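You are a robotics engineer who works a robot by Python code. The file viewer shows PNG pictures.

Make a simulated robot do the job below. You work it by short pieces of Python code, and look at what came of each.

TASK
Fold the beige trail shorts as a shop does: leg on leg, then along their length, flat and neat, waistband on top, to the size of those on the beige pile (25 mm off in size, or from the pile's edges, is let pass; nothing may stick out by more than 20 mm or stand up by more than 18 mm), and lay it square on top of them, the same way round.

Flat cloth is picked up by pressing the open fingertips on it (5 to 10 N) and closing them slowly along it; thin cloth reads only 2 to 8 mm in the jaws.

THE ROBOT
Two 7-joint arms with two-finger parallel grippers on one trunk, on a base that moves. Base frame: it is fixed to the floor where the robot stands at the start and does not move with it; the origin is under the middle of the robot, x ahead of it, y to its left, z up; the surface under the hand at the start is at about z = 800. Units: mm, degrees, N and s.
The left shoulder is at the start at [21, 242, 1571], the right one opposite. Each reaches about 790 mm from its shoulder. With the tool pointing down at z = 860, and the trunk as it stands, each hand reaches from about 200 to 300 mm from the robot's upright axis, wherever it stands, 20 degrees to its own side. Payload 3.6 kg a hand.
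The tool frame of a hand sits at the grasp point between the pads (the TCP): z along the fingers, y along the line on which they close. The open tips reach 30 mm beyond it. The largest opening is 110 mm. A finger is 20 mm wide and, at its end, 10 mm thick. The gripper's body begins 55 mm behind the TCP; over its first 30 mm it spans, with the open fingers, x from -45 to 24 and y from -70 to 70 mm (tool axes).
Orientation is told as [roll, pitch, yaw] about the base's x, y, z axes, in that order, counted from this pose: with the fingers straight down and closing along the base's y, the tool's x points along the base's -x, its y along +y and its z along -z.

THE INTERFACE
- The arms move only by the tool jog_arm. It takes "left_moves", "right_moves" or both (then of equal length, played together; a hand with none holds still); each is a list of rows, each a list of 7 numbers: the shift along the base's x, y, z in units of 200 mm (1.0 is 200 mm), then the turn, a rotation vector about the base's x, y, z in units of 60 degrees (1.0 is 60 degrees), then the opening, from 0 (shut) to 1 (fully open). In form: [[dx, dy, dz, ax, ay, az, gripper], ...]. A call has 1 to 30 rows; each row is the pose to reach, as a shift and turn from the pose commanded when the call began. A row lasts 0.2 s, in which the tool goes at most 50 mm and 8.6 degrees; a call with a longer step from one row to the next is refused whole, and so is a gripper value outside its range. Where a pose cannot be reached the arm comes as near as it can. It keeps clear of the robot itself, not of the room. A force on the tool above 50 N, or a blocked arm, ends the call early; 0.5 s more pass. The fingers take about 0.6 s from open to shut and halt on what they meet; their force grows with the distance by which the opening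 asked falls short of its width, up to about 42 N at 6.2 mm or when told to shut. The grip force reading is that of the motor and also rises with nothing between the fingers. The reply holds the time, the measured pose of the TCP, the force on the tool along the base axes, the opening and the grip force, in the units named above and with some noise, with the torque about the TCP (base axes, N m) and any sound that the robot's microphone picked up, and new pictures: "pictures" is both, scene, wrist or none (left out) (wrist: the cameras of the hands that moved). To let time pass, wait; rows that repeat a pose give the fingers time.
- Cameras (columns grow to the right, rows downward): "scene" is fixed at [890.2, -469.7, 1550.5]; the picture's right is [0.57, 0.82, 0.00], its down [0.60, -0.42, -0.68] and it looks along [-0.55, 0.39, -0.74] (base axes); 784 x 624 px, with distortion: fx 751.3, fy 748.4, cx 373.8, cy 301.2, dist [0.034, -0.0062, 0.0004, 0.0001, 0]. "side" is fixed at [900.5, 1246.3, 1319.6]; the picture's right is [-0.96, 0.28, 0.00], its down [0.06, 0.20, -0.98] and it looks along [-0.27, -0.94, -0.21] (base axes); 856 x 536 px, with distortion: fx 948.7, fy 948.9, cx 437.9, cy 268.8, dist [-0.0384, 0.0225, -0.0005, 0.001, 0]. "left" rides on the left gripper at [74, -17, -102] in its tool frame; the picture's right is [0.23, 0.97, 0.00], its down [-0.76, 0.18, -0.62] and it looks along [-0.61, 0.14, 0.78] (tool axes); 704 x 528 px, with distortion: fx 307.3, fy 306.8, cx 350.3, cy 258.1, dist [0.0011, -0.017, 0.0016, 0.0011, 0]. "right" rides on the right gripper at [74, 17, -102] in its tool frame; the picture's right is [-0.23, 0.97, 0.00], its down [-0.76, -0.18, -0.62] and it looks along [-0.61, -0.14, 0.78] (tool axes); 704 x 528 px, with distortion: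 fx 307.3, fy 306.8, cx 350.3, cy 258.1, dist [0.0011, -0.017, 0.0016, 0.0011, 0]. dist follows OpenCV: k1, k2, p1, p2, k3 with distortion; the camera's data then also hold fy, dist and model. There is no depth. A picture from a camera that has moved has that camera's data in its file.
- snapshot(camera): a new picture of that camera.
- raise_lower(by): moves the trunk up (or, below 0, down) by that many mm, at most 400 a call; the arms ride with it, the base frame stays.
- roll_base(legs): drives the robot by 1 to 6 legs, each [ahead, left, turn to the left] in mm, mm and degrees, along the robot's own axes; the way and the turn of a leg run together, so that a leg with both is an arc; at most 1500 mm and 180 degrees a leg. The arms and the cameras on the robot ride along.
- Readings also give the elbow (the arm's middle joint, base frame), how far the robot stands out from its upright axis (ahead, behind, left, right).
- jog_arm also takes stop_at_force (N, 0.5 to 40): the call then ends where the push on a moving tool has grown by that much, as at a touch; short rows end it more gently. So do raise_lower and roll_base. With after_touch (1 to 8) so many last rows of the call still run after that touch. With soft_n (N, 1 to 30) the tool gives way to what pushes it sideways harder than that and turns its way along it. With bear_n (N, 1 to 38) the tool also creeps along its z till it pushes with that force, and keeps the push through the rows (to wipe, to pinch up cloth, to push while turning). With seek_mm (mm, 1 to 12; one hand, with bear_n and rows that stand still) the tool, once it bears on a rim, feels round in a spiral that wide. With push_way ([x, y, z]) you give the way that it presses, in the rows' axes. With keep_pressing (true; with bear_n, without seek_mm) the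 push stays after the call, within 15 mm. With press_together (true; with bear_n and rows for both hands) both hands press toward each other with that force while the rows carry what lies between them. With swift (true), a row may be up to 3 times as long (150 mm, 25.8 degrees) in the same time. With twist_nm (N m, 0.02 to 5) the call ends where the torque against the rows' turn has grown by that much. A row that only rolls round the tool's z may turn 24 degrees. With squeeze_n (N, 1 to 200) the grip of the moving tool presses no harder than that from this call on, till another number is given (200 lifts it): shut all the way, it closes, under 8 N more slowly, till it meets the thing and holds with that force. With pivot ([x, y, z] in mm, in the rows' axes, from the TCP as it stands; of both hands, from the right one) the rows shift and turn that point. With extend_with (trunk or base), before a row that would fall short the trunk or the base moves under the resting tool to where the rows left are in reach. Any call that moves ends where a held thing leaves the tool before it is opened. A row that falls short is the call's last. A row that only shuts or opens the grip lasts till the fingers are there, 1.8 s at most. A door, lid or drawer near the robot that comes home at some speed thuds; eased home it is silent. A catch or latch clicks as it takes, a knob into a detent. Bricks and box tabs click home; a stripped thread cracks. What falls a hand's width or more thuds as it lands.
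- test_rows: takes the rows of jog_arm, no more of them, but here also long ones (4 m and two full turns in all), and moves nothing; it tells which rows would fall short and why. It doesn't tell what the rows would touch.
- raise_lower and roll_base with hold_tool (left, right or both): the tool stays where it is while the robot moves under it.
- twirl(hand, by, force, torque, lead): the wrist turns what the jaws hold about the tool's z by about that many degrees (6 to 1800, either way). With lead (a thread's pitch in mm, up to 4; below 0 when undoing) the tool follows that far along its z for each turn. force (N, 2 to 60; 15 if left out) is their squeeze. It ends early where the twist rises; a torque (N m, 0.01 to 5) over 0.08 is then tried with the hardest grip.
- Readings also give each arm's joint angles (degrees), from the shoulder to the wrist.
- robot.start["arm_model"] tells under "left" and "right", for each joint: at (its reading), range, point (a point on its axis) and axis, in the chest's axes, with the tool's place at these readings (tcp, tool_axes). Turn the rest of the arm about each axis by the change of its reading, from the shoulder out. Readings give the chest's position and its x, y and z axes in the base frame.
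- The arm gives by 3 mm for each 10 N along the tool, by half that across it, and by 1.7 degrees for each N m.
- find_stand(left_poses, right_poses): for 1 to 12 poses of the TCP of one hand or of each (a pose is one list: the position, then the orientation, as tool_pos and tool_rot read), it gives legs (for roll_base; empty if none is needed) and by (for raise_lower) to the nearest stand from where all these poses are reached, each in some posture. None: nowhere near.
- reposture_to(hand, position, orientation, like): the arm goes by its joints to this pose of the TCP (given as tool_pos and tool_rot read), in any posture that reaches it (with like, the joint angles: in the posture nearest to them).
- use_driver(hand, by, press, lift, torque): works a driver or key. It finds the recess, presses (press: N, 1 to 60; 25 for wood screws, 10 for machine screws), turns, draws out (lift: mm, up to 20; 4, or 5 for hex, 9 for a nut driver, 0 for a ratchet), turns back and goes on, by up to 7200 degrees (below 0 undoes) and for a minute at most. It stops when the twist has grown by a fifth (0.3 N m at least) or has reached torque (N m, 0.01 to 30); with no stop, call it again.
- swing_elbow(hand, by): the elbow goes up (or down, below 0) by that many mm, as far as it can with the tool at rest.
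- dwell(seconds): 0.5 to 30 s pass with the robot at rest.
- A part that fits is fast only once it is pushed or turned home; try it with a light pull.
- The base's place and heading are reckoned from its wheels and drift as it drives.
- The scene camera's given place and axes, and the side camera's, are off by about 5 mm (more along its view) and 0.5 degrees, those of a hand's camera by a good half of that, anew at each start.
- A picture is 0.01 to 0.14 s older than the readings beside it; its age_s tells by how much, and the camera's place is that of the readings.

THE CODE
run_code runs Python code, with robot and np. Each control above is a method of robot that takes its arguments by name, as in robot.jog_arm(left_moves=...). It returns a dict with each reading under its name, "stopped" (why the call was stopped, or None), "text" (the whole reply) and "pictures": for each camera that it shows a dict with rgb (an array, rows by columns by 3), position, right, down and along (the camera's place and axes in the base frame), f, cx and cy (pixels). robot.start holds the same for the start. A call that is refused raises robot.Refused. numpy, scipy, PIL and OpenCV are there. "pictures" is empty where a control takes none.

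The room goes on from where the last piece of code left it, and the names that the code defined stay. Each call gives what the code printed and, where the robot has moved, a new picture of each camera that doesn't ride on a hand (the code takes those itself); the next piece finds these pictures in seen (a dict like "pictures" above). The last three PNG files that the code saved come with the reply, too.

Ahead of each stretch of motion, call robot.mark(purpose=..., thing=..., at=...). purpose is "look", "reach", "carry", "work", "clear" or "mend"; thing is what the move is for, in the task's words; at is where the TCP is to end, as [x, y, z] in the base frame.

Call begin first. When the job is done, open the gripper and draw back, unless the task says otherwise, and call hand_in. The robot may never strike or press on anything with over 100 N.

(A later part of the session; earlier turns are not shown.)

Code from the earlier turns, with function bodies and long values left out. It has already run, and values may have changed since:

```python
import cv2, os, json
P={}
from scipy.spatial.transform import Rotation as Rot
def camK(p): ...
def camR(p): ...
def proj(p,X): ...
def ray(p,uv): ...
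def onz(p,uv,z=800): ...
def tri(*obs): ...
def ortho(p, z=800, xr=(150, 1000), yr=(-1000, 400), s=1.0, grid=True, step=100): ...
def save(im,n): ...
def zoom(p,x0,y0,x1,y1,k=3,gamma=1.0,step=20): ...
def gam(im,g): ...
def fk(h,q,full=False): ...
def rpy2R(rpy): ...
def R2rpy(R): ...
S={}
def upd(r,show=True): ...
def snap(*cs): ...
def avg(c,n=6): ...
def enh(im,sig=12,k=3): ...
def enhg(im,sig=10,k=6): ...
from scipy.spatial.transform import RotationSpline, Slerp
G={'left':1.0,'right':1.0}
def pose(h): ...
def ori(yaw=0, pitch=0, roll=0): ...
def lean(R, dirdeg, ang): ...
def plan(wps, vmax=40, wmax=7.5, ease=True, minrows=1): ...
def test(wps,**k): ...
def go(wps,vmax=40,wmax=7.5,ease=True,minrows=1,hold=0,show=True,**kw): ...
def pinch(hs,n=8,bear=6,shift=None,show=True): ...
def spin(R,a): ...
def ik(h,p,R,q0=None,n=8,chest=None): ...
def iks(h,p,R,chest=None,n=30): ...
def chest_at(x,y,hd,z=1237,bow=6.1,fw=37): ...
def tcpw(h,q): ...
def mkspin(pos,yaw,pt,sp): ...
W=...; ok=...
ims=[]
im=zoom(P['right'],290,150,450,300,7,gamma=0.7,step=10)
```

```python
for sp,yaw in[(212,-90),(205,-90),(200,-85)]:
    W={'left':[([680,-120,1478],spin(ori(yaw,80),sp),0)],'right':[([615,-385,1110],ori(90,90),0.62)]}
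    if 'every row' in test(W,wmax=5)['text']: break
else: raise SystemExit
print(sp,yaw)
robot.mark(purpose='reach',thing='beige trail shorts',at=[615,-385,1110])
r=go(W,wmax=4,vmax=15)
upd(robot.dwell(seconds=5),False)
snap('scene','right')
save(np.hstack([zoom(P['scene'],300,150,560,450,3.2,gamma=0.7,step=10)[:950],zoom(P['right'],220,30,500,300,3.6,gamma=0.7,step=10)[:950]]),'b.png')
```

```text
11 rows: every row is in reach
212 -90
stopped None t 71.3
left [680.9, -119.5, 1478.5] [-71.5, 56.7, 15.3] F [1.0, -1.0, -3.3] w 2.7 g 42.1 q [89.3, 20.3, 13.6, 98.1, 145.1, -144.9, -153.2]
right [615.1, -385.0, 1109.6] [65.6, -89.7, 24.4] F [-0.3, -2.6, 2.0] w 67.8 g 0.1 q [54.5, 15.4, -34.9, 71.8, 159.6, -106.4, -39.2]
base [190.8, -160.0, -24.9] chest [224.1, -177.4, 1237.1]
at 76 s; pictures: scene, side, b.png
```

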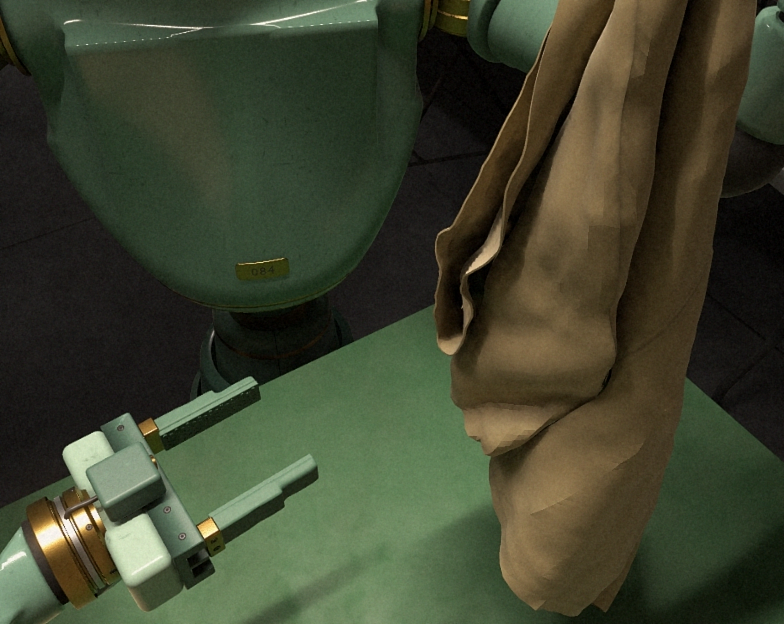

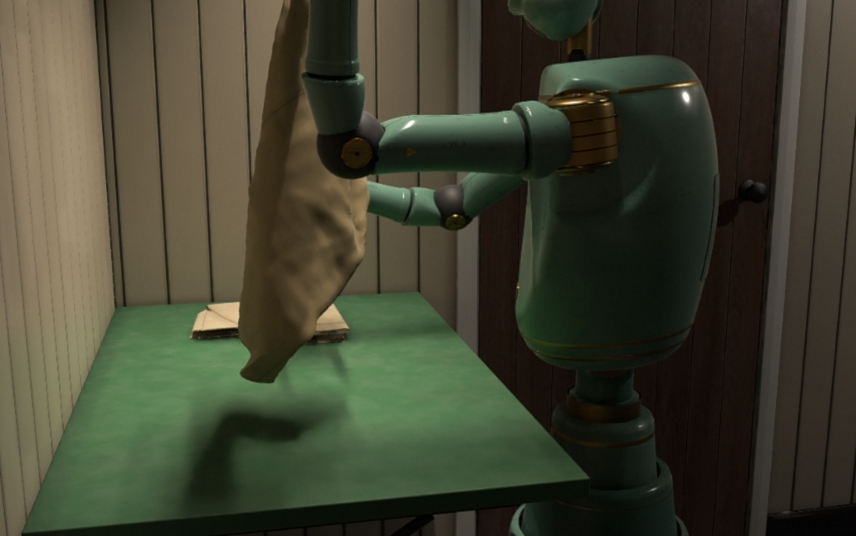

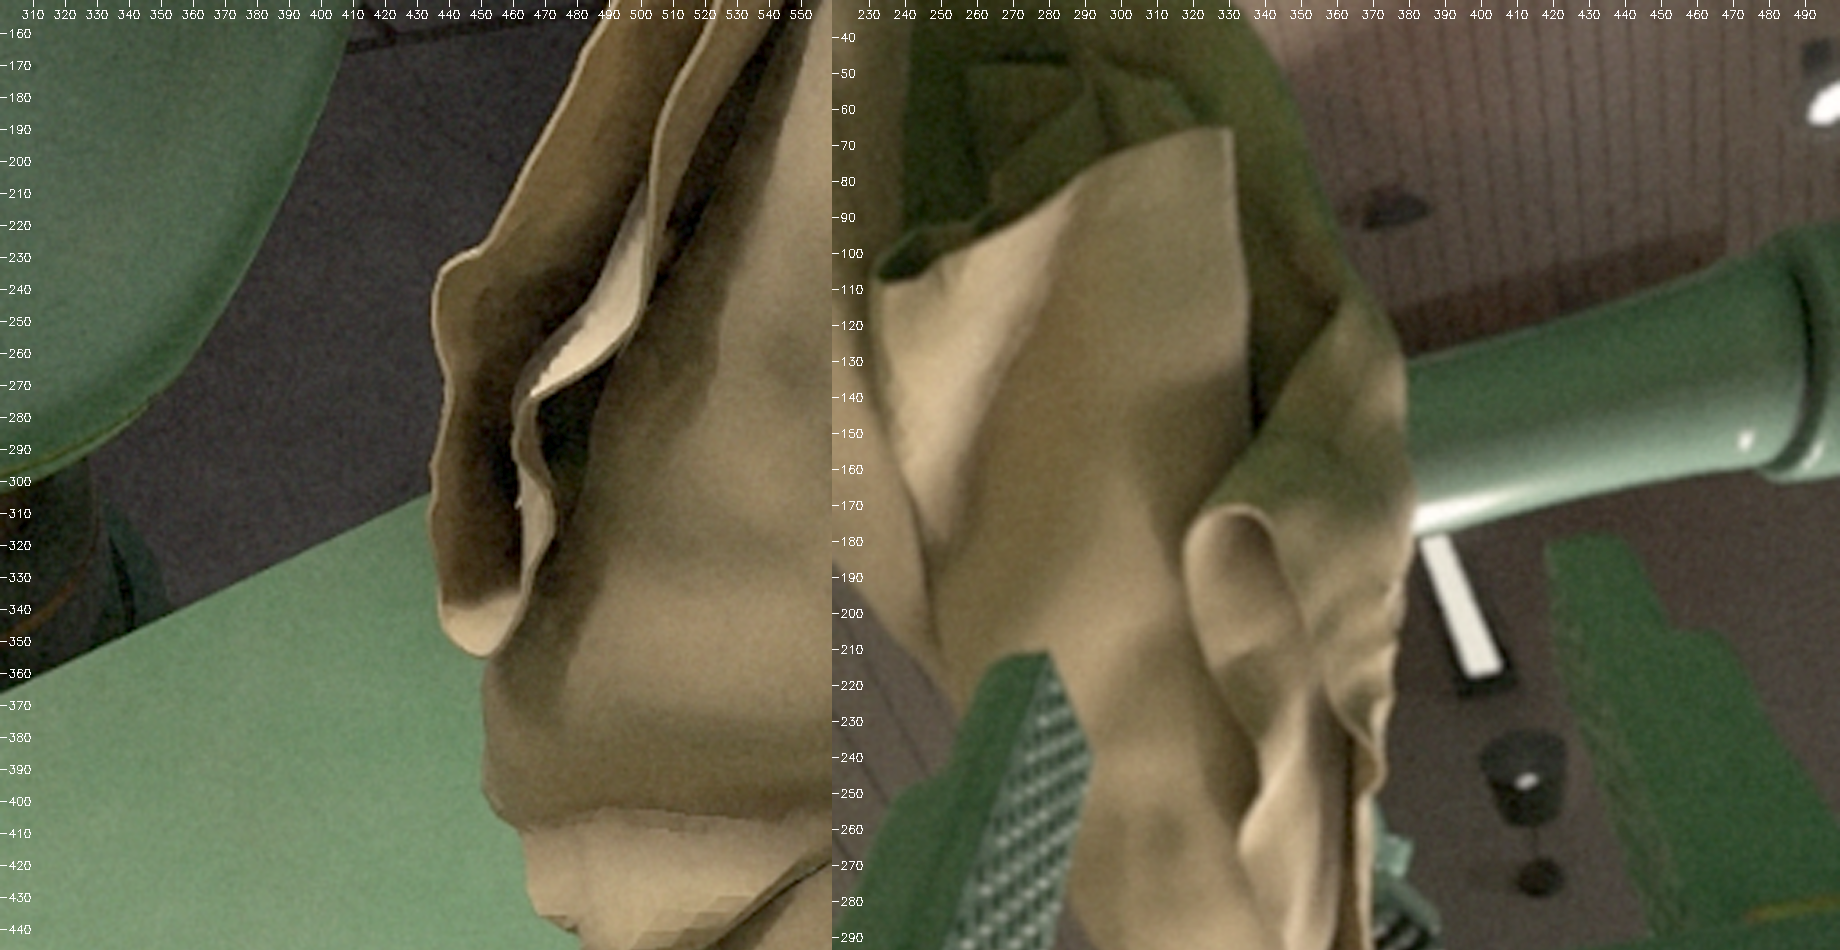

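```python
for nm,a,b in[('bottom',(450,355),(328,170)),('outer low',(437,335),(343,180)),('inner low',(466,335),(319,188)),('inner',(473,312),(324,212)),('notch',(465,275),(338,238)),('outer hi',(437,235),(372,240)),('inner hi',(498,252),(333,263))]:
    print(nm,tri((P['scene'],a),(P['right'],b)))
ims=[]
for i in range(4):
    snap('scene','right'); ims.append(np.vstack([zoom(P['scene'],400,220,520,380,3,gamma=0.7,step=10),zoom(P['right'],280,110,400,270,3,gamma=0.7,step=10)]))
    robot.dwell(seconds=0.5)
save(np.hstack(ims),'a.png')
```

```text
bottom (array([ 643.5, -233.8, 1130.6]), [array([-3.1, -4.9]), array([-4.7, -1.3])])
outer low (array([ 631.8, -236.7, 1141.7]), [array([-2.4, -3.4]), array([-3.3, -1. ])])
inner low (array([ 653.3, -226.1, 1150.7]), [array([0.7, 1. ]), array([0.9, 0.3])])
inner (array([ 656.1, -225.2, 1176.6]), [array([0.9, 1.2]), array([1. , 0.3])])
notch (array([ 649.2, -229.2, 1207.4]), [array([1.9, 2.3]), array([1.8, 0.6])])
outer hi (array([ 616.9, -227.9, 1218.2]), [array([1.1, 1. ]), array([0.9, 0.4])])
inner hi (array([ 666.4, -223.7, 1240.8]), [array([-0.5, -0.7]), array([-0.4, -0.1])])
at 79 s; pictures: scene, side, a.png
```

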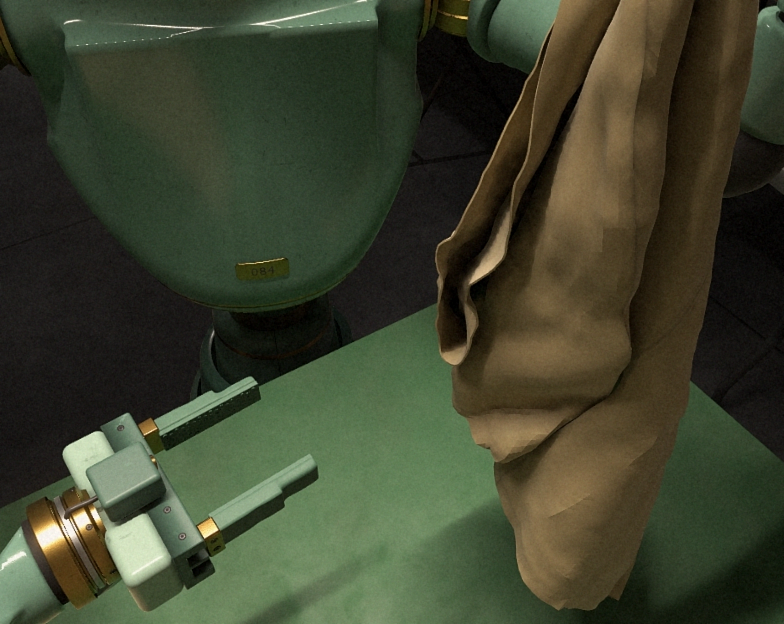

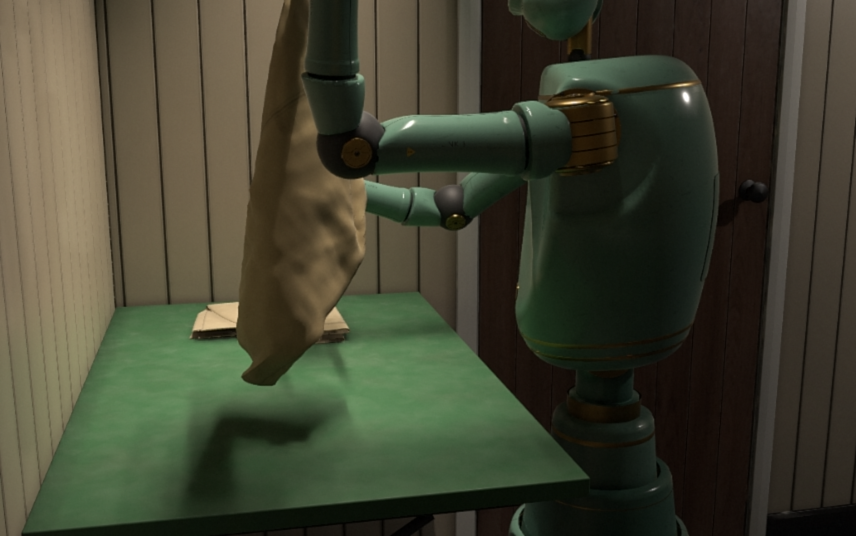

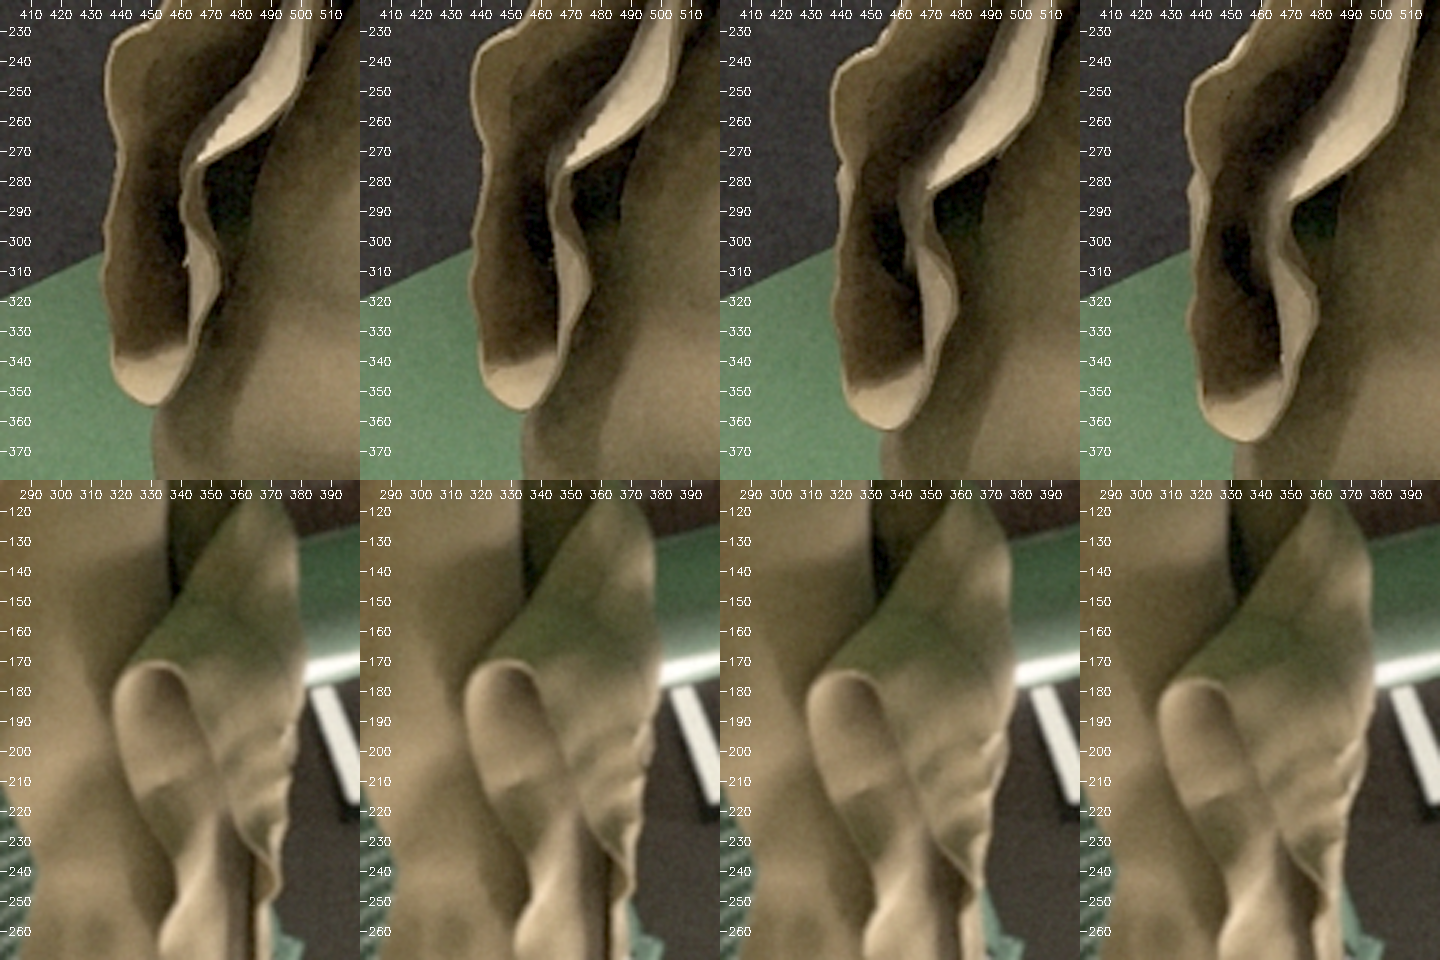

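```python
for yw in(100,95,90):
    Rg=ori(yw,92); d=Rg[:,2]
    tgt=np.array([646,-236,1140.])
    W={'right':[(tgt-50*d,Rg,0.58),(tgt,Rg,0.58)]}
    if 'every row' in test(W,vmax=20)['text']: break
print(yw)
robot.mark(purpose='reach',thing='beige trail shorts',at=tgt.tolist())
r=go({'right':[(tgt-50*d,Rg,0.58)]},vmax=25)
snap('scene','right')
save(np.hstack([zoom(P['scene'],300,150,560,450,3.2,gamma=0.7,step=10)[:950],zoom(P['right'],220,30,500,300,3.6,gamma=0.7,step=10)[:950]]),'b.png')
```

```text
10 rows: every row is in reach
100
stopped None t 81.4
left [680.1, -120.2, 1478.3] [-71.8, 56.5, 15.1] F [1.0, -1.0, -3.3] w 2.7 g 42.1 q [89.2, 20.1, 13.7, 98.4, 144.8, -144.9, -153.3]
right [654.4, -284.3, 1138.7] [176.0, -88.0, -75.7] F [-0.8, -2.6, 1.8] w 64.8 g 0.0 q [62.0, -6.0, -29.9, 53.2, 155.9, -118.4, -34.3]
base [190.8, -160.1, -24.9] chest [224.0, -177.5, 1236.8]
at 81 s; pictures: scene, side, b.png
```

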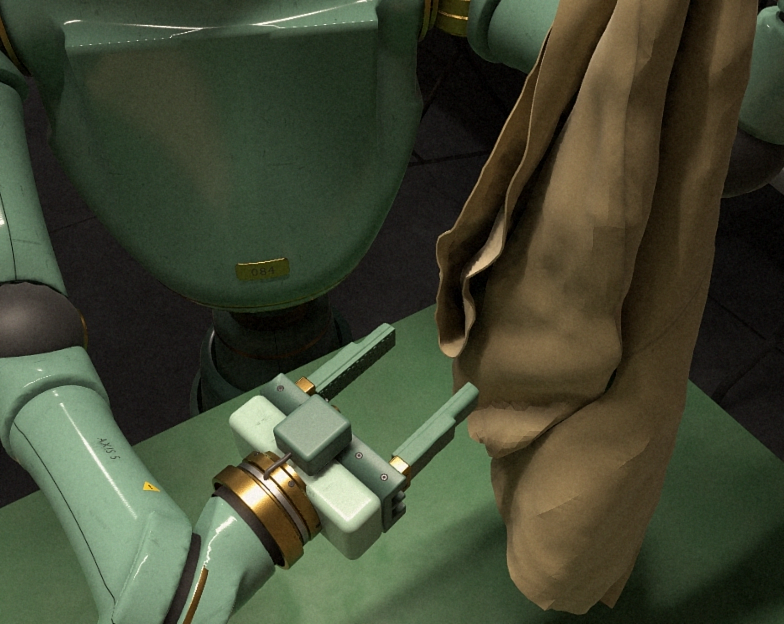

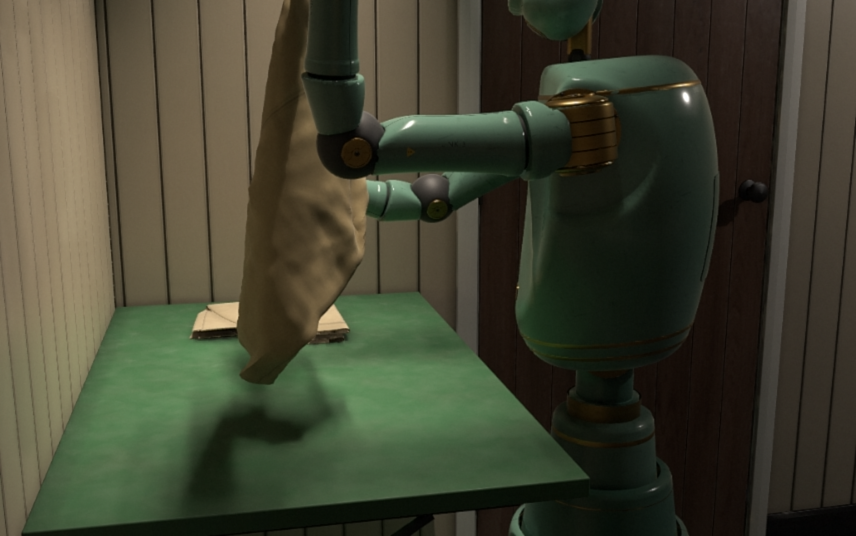

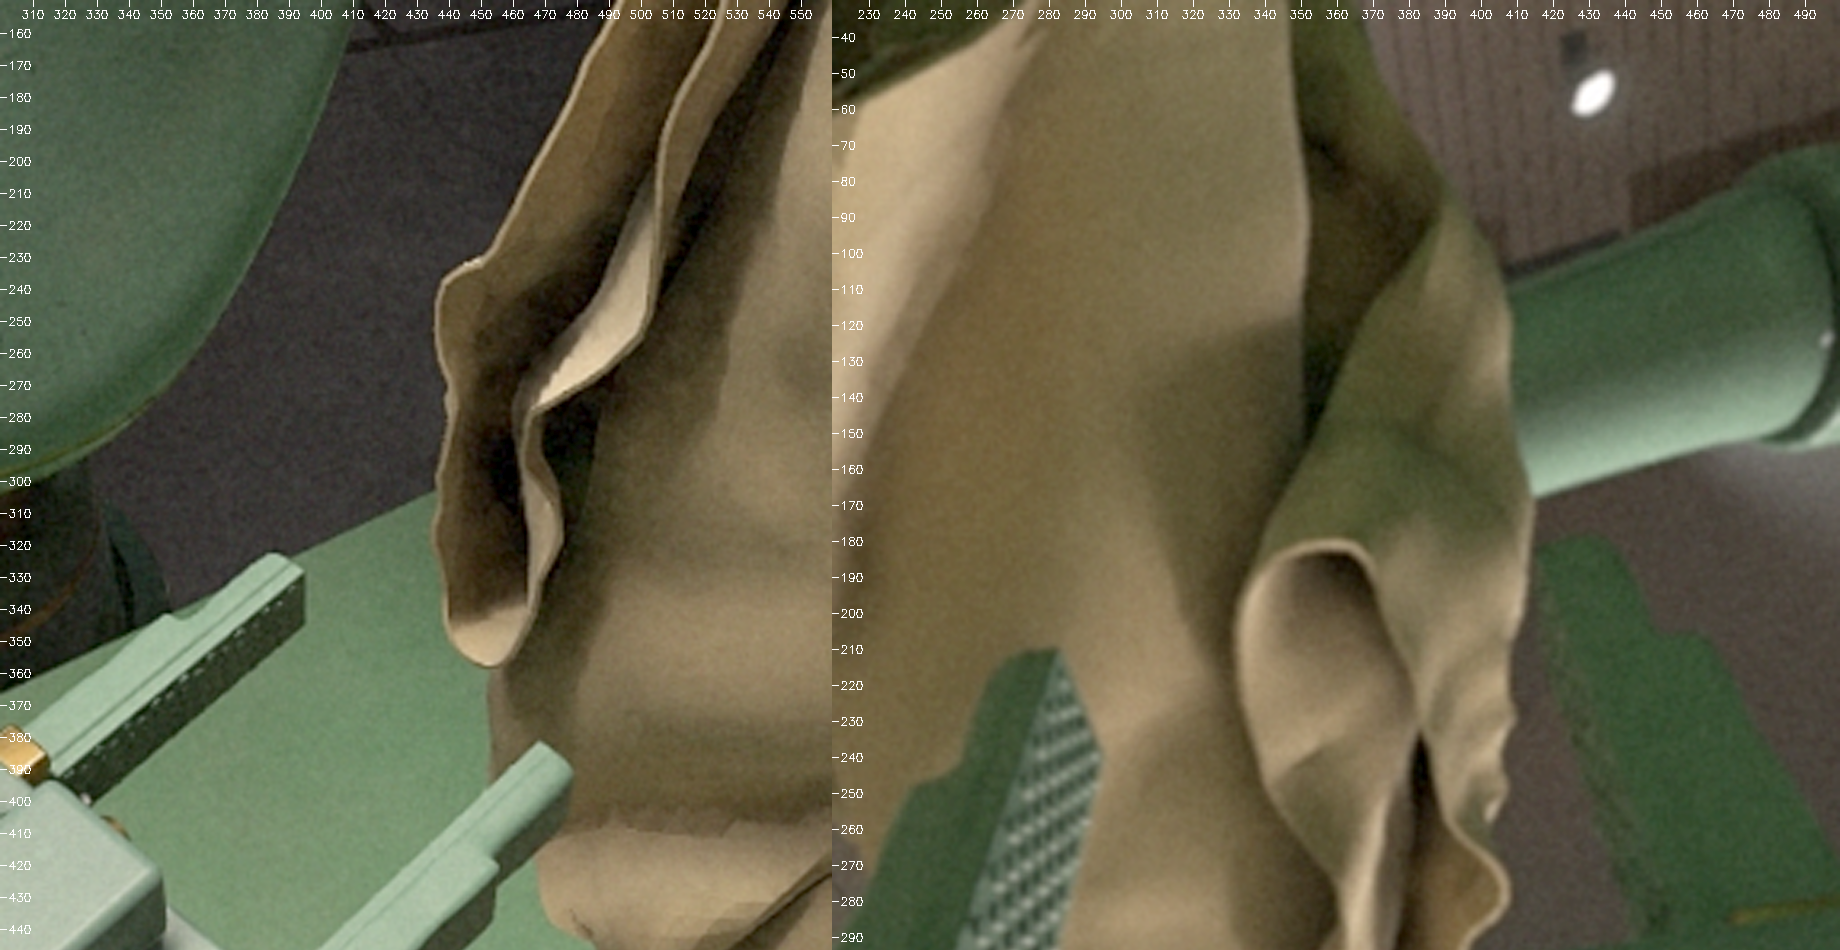

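```python
tgt=np.array([644,-235,1139.])
r=go({'right':[(tgt,Rg,0.55)]},vmax=18,show=False)
r=upd(robot.jog_arm(right_moves=[[0,0,0,0,0,0,g] for g in(0.25,0,0)],pictures='none')); G['right']=0
snap('scene','right')
save(np.hstack([zoom(P['scene'],300,150,560,450,3.2,gamma=0.7,step=10)[:950],zoom(P['right'],220,30,500,300,3.6,gamma=0.7,step=10)[:950]]),'b.png')
```

```text
stopped None t 84.9
left [680.1, -120.1, 1478.3] [-71.8, 56.5, 15.1] F [1.1, -1.0, -3.1] w 2.7 g 42.5 q [89.2, 20.1, 13.7, 98.4, 144.8, -144.9, -153.3]
right [644.7, -235.2, 1139.1] [-172.4, -87.9, -88.0] F [-0.7, -2.8, 1.9] w 3.0 g 25.2 q [57.5, -9.4, -30.8, 60.7, 147.4, -110.4, -35.3]
base [190.8, -160.1, -24.9] chest [224.0, -177.5, 1236.8]
at 85 s; pictures: scene, side, b.png
```

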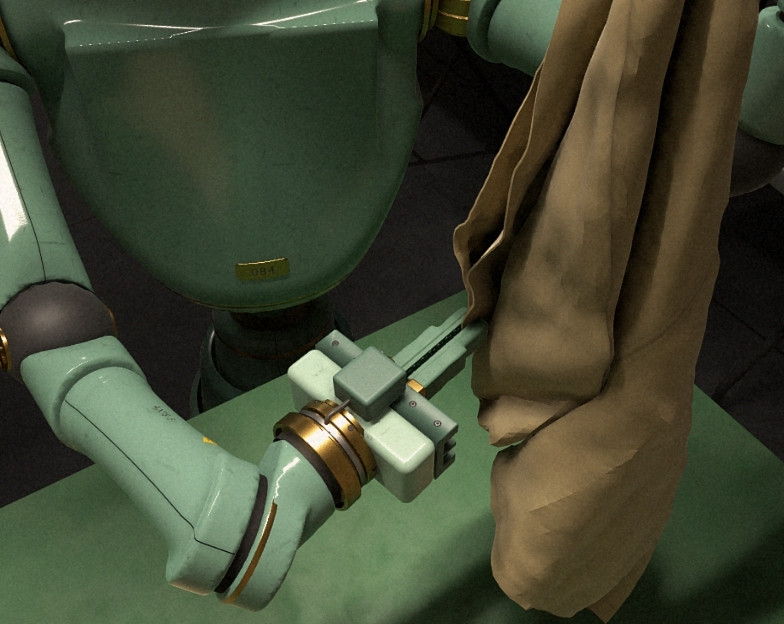

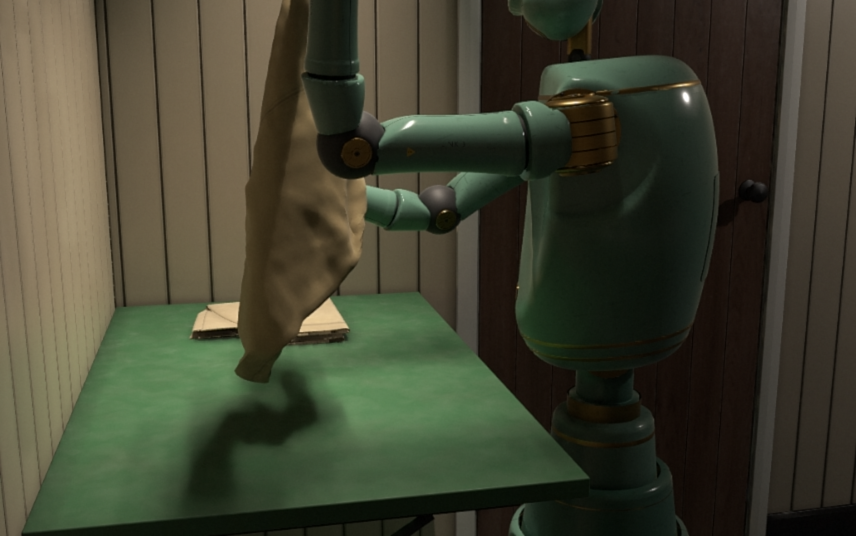

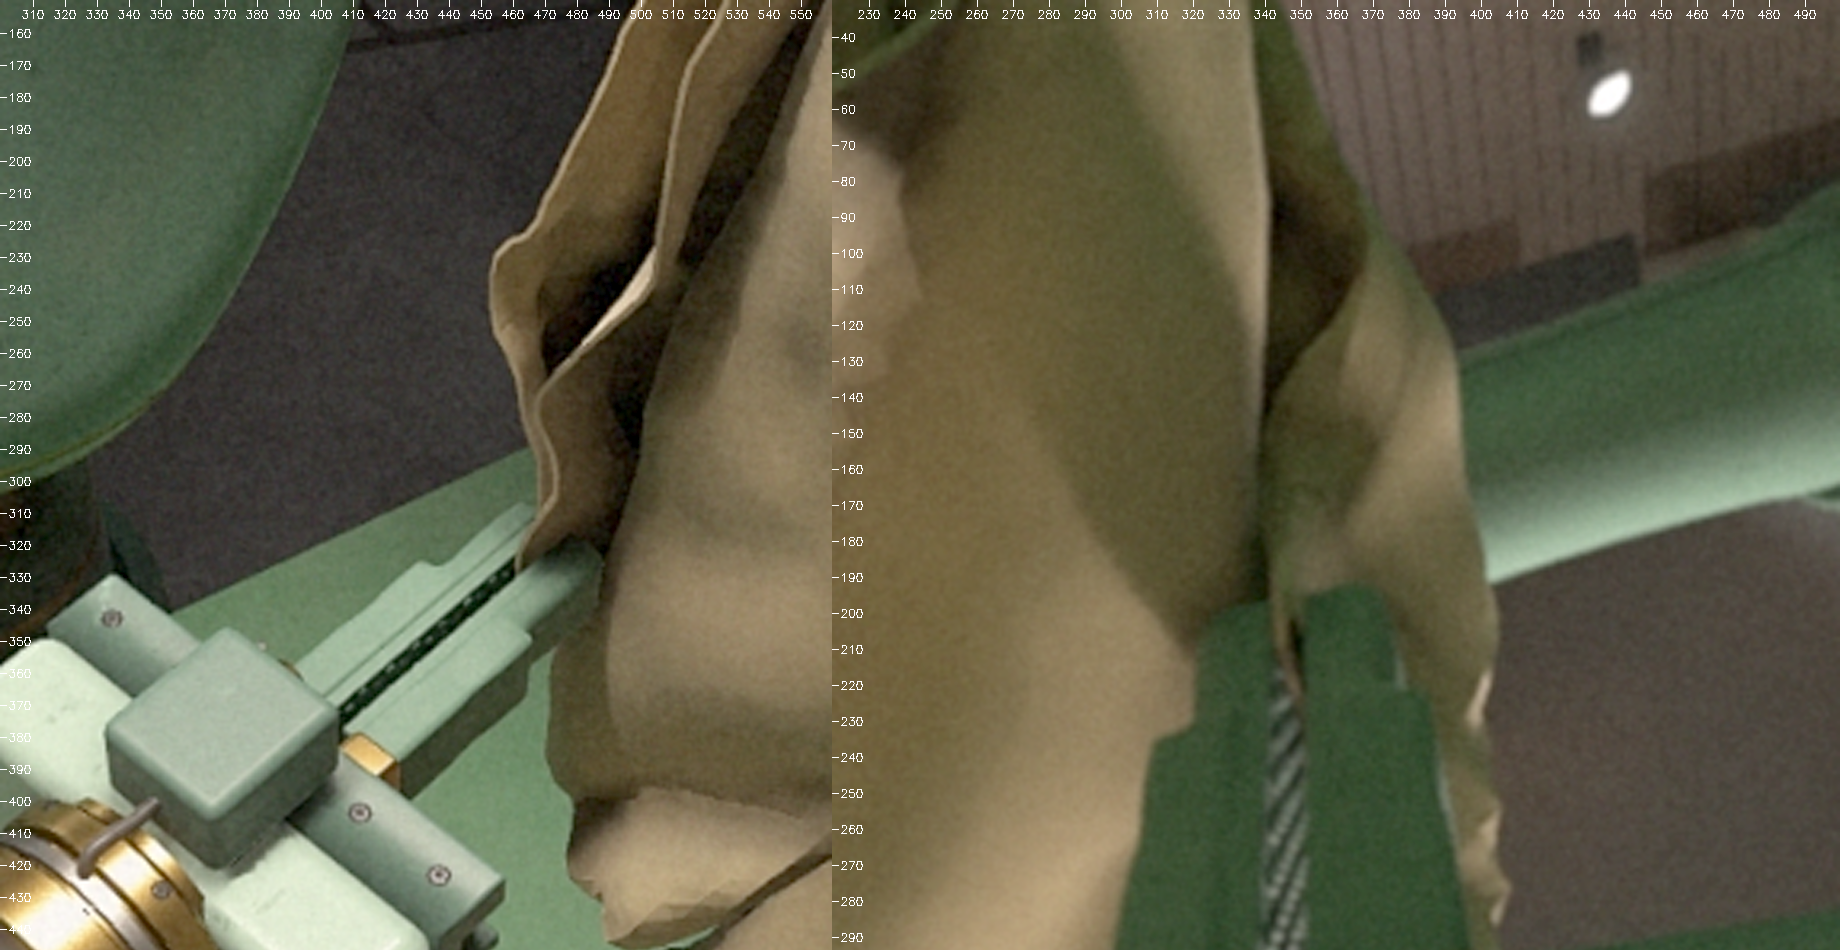

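```python
robot.mark(purpose='work',thing='beige trail shorts',at=[700,0,1350])
r=upd(robot.roll_base(legs=[[0,0,24]]))
TIP=25
def tip(h): p,R=pose(h); return p+TIP*R[:,2]
def at(t,R,g=0): return (np.array(t,float)-TIP*R[:,2],R,g)
def slerp(A,B,u): return Slerp([0,1],Rot.from_matrix(np.array([A,B])))(u).as_matrix()
tl,tr=tip('left'),tip('right'); print(tl,tr,np.linalg.norm(tl-tr))
def mkswing(m1,yawL,ptL,spL,RR1,d1=330,n=10):
    tl,tr=tip('left'),tip('right'); m0=(tl+tr)/2; d0=np.linalg.norm(tl-tr); e0=(tl-tr)/d0; e1=np.array([0.03,1,0.])
    RL0=pose('left')[1]; RR0=pose('right')[1]; hd=S['robot x, y, heading'][2]+24.9
    W={'left':[],'right':[]}
    for u in np.arange(1,n+1)/n:
        ue=min(1,u*1.25)
        e=e0*(1-ue)+e1*ue; e/=np.linalg.norm(e); d=d0+(d1-d0)*min(1,3*u)-12*np.sin(np.pi*u); m=m0+(np.array(m1)-m0)*u
        RL=spin(ori((-90+hd)*(1-u)+yawL*u,80*(1-u)+ptL*u),212*(1-u)+spL*u)
        W['left'].append(at(m+e*d/2,RL)); W['right'].append(at(m-e*d/2,slerp(RR0,RR1,u)))
    return W
W=mkswing([720,-165,1345],-55,65,45,lean(ori(90),0,50))
test(W,wmax=8.2,ease=False)
```

```text
stopped None t 86.8
left [618.9, 79.3, 1478.2] [-71.7, 56.4, 39.6] F [1.1, -0.5, -3.0] w 2.7 g 41.9 q [89.3, 20.2, 13.7, 98.3, 144.9, -144.9, -153.4]
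right [634.5, -40.8, 1139.2] [-172.4, -87.9, -63.5] F [0.6, -2.7, 2.1] w 3.0 g 25.2 q [57.4, -9.3, -30.8, 60.9, 147.4, -110.3, -35.3]
base [193.0, -161.9, -0.7] chest [227.8, -162.0, 1236.9]
[ 629.    56.8 1473.9] [ 620.5  -20.1 1140.1] 342.6110589454361
21 rows: every row is in reach
at 87 s; pictures: scene, side
```

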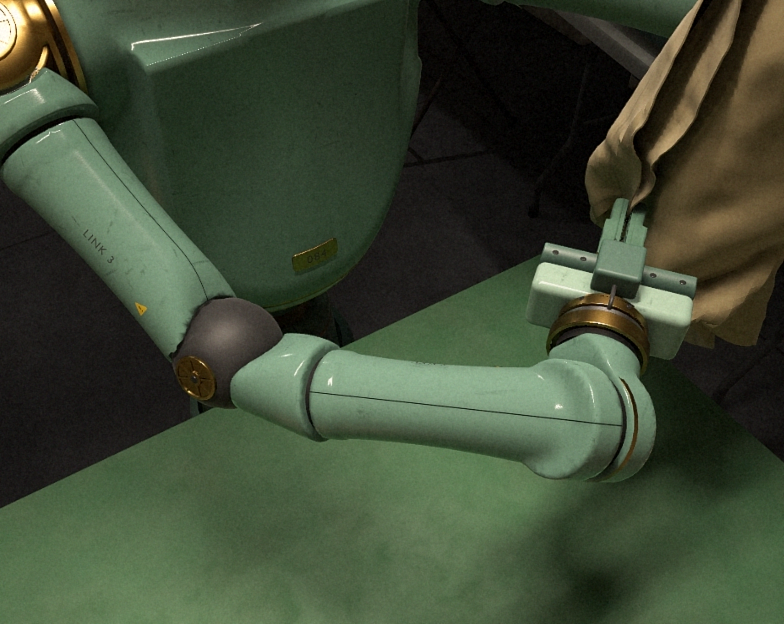

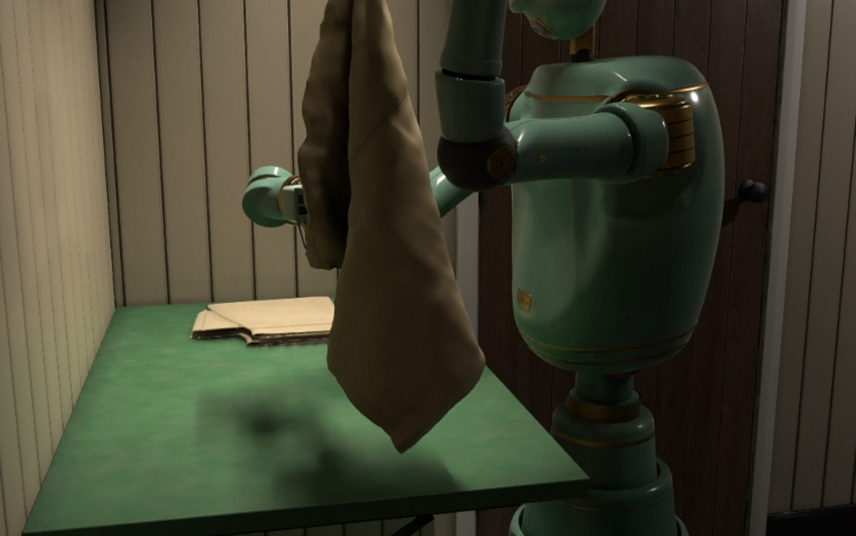

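```python
r=go(W,wmax=8.2,ease=False,minrows=24,hold=4)
print(tip('left'),tip('right'),np.linalg.norm(tip('left')-tip('right')))
snap('left','right')
save(np.hstack([gam(P['left']['rgb'],0.8),gam(P['right']['rgb'],0.8)]),'a.png')
```

```text
stopped None t 95.2
left [712.2, 18.4, 1355.6] [56.8, -39.7, -122.1] F [1.5, -0.6, -1.1] w 3.0 g 41.4 q [80.4, 39.4, -22.5, 102.2, 118.2, -99.8, -15.0]
right [695.8, -329.9, 1360.6] [-49.8, 0.1, 90.1] F [2.5, 0.9, -1.9] w 3.0 g 25.3 q [109.7, 33.7, -56.8, 107.7, 116.2, -137.3, 22.5]
base [193.0, -161.9, -0.8] chest [227.8, -161.9, 1235.9]
[ 725.3   -0.1 1345.1] [ 714.9 -329.9 1344.5] 329.93495491774775
at 95 s; pictures: scene, side, a.png
```

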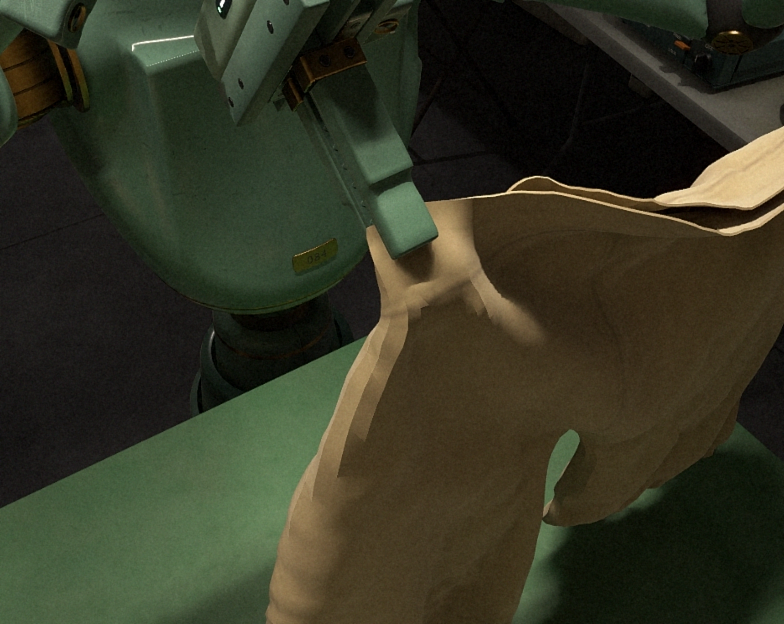

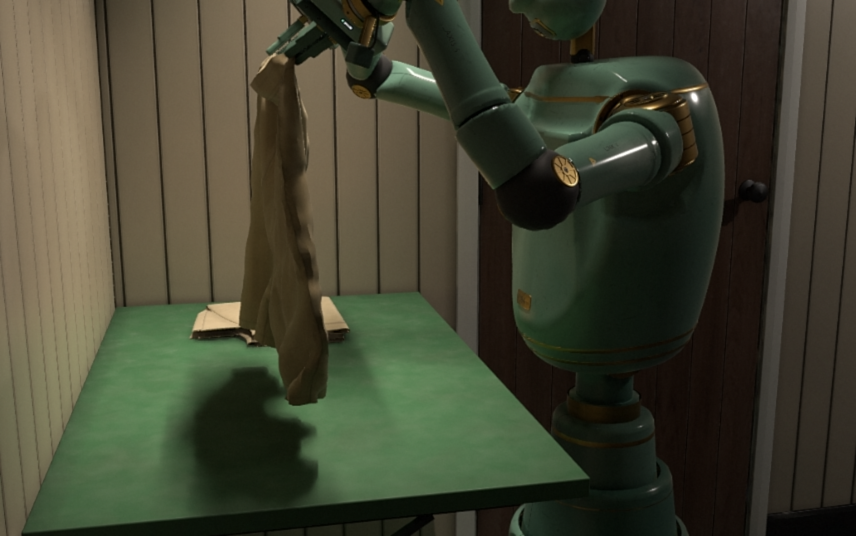

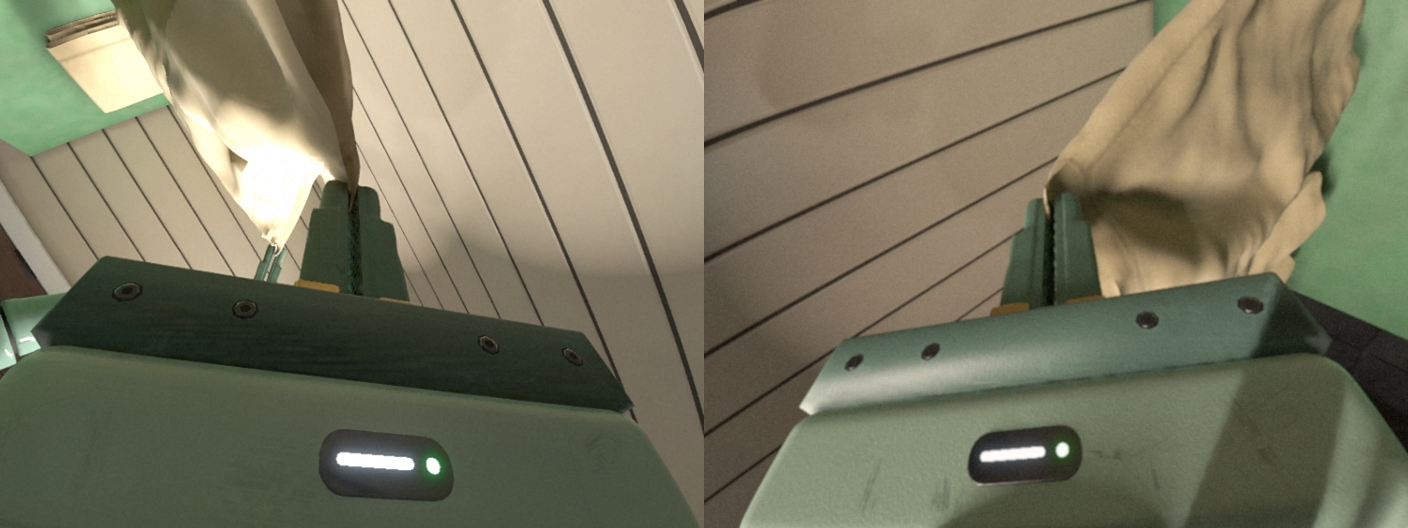

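```python
pl,pr=pose('left')[0],pose('right')[0]
robot.mark(purpose='work',thing='beige trail shorts',at=(pl+[0,10,0]).tolist())
r=go({'left':[(pl+[0,10,0],None,0)],'right':[(pr+[0,-10,0],None,0)]},vmax=2,ease=False,stop_at_force=2.0)
print(tip('left'),tip('right'),np.linalg.norm(tip('left')-tip('right')))
snap('left','right','side')
save(np.hstack([gam(P['left']['rgb'],0.8),gam(P['right']['rgb'],0.8)]),'a.png')
save(zoom(P['side'],200,20,400,440,2.5,gamma=0.6),'b.png')
```

```text
stopped None t 96.8
left [711.7, 28.7, 1355.7] [56.8, -39.7, -122.2] F [1.3, -1.1, -1.3] w 3.0 g 42.1 q [80.0, 40.6, -21.8, 101.8, 119.6, -100.2, -16.1]
right [696.0, -339.6, 1360.8] [-49.8, 0.1, 90.2] F [2.5, 1.2, -1.8] w 3.0 g 25.3 q [109.1, 35.1, -56.0, 108.1, 116.2, -137.0, 21.1]
base [193.0, -161.9, -0.8] chest [227.7, -161.8, 1236.0]
[ 724.7   10.2 1345.2] [ 715.1 -339.6 1344.7] 349.84837874851945
at 97 s; pictures: scene, side, a.png, b.png
```

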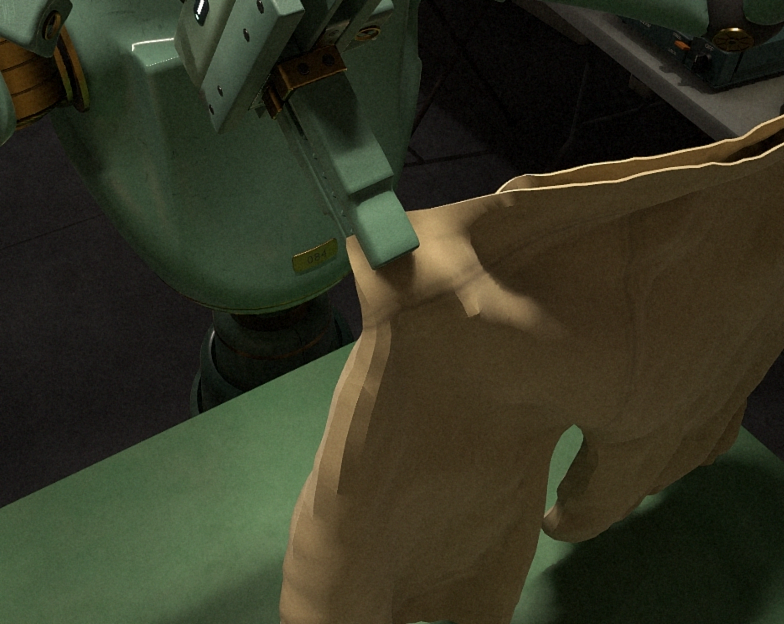

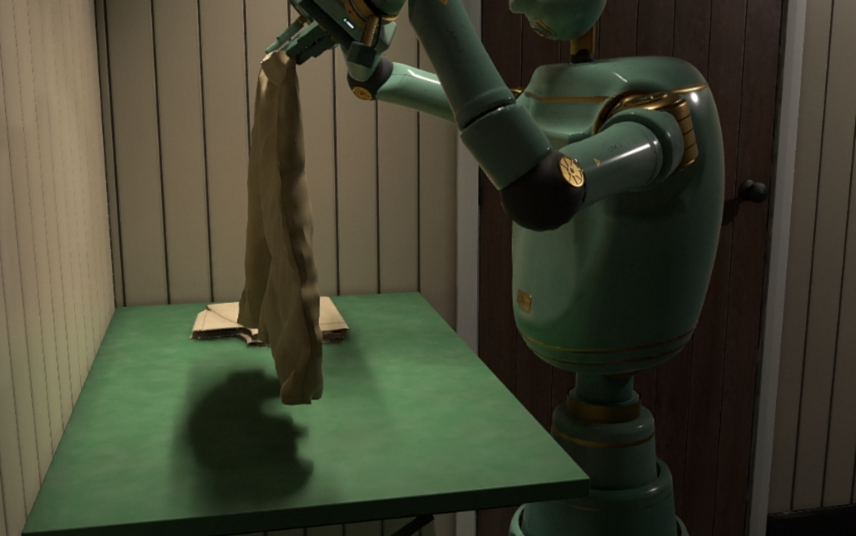

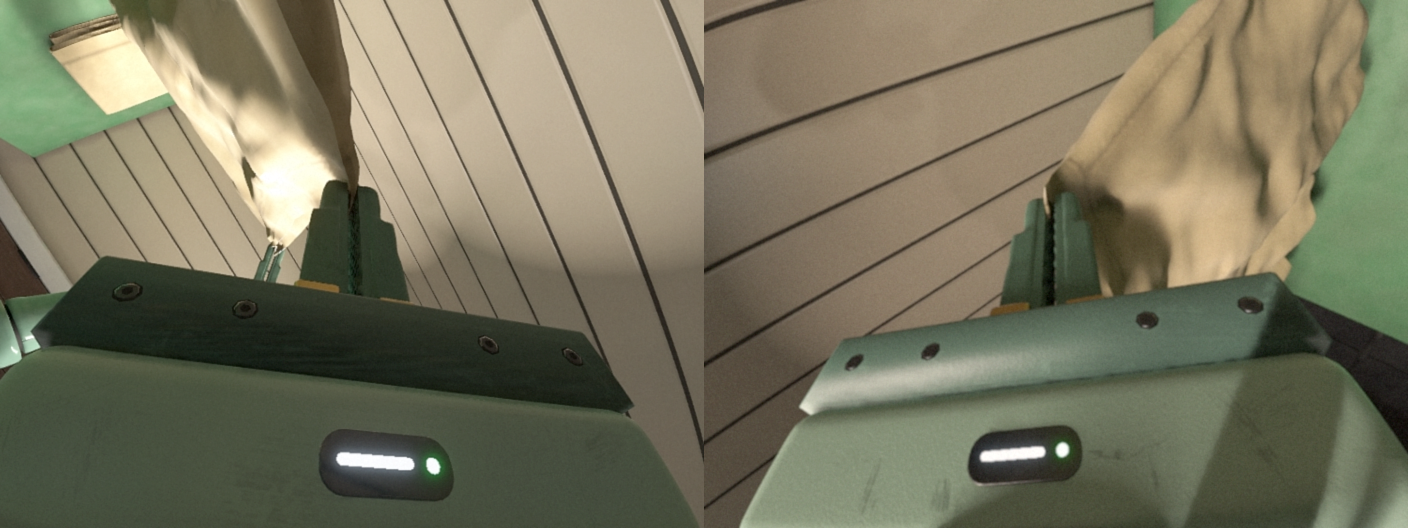

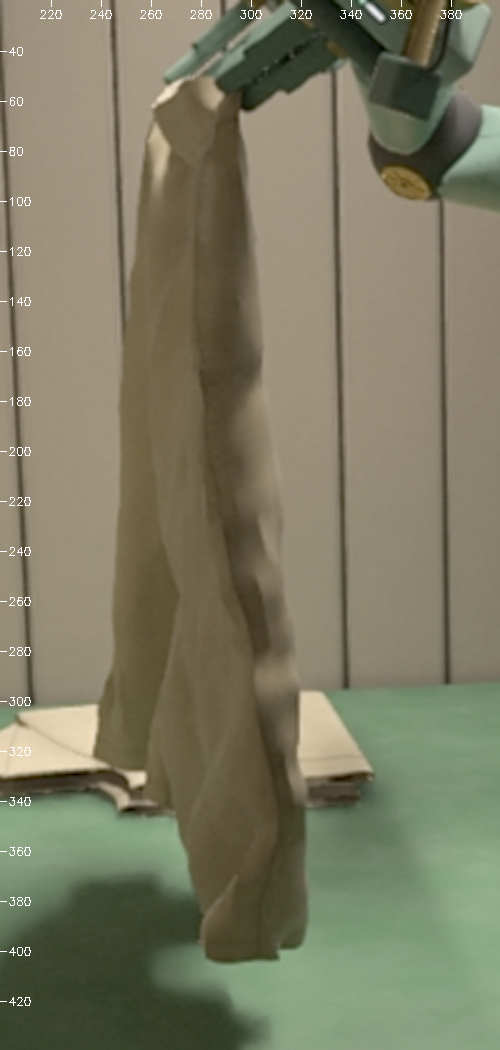

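```python
def ony(p,uv,y):
    v=ray(p,uv); t=(y-p['position'][1])/v[:,1]; return p['position']+v*t[:,None]
print(ony(P['side'],[(300,402)],90),ony(P['side'],[(300,402)],40),ony(P['side'],[(245,325)],-430))
e=np.array([0.03,1,0.]); e/=np.linalg.norm(e)
def pair(x,z,RL,RR,d=354,y=-165):
    m=np.array([x,y,z],float); return at(m+e*d/2,RL),at(m-e*d/2,RR)
def WW(lst): return {'left':[a for a,b in lst],'right':[b for a,b in lst]}
def RLf(yaw,pt,sp): return spin(ori(yaw,pt),sp)
out=[pair(850,1335,RLf(-48,68,45),lean(ori(90),0,58)),pair(955,1290,RLf(-38,70,45),lean(ori(90),0,65))]
back=[pair(945,1256,RLf(-40,68,48),lean(ori(90),0,63)),pair(880,1228,RLf(-45,64,52),lean(ori(90),0,58)),
      pair(740,1100,RLf(-60,52,65),lean(ori(90),0,45)),pair(590,945,RLf(-78,38,80),lean(ori(90),0,25)),pair(490,850,RLf(-90,28,90),lean(ori(90),0,12)),pair(450,816,RLf(-90,25,90),lean(ori(90),0,8))]
test(WW(out)); test(WW(out+back),vmax=45)
```

```text
[[749.2  90.  900.5]] [[742.7  40.  882.3]] [[ 775.5 -430.   867.4]]
8 rows: every row is in reach
30 rows: every row is in reach
at 98 s; pictures: scene, side
```

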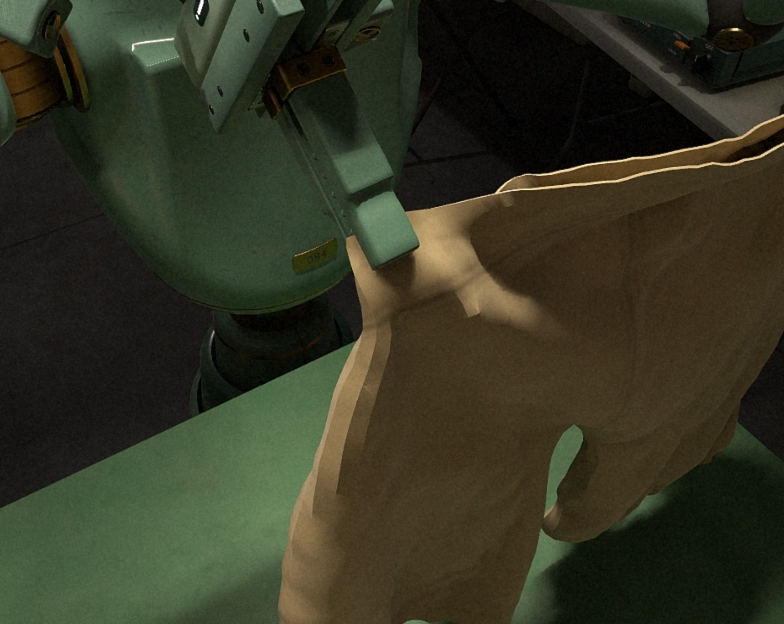

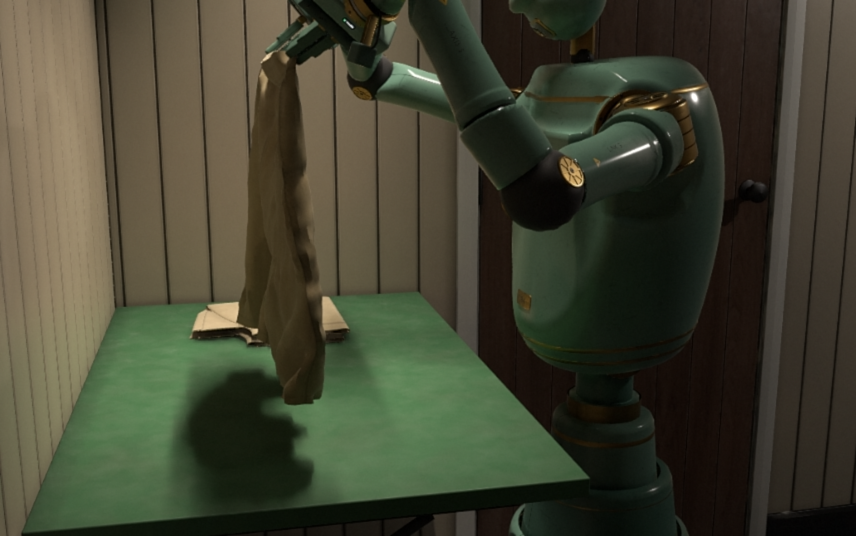

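```python
robot.mark(purpose='work',thing='beige trail shorts',at=[450,-165,840])
out[1]=pair(955,1303,RLf(-38,70,45),lean(ori(90),0,65))
r=go(WW(out),vmax=30,show=False)
back[0]=pair(940,1262,RLf(-40,68,48),lean(ori(90),0,63))
r=go(WW(back[:2]+[pair(810,1165,RLf(-52,58,58),lean(ori(90),0,52))]),vmax=28)
snap('side'); save(zoom(P['side'],40,150,400,500,3,gamma=0.7),'b.png')
```

```text
stopped None t 103.2
left [801.8, 28.2, 1177.8] [53.3, -27.1, -123.4] F [1.1, -1.1, -1.0] w 3.0 g 42.0 q [61.6, 33.6, -23.2, 91.5, 101.6, -90.5, -50.1]
right [784.8, -341.9, 1179.7] [-52.3, 0.4, 89.9] F [3.0, 1.7, -1.4] w 3.0 g 25.1 q [73.9, 32.1, -49.2, 108.2, 70.0, -113.5, -2.4]
base [193.0, -161.9, -0.8] chest [227.6, -161.7, 1237.3]
at 103 s; pictures: scene, side, b.png
```

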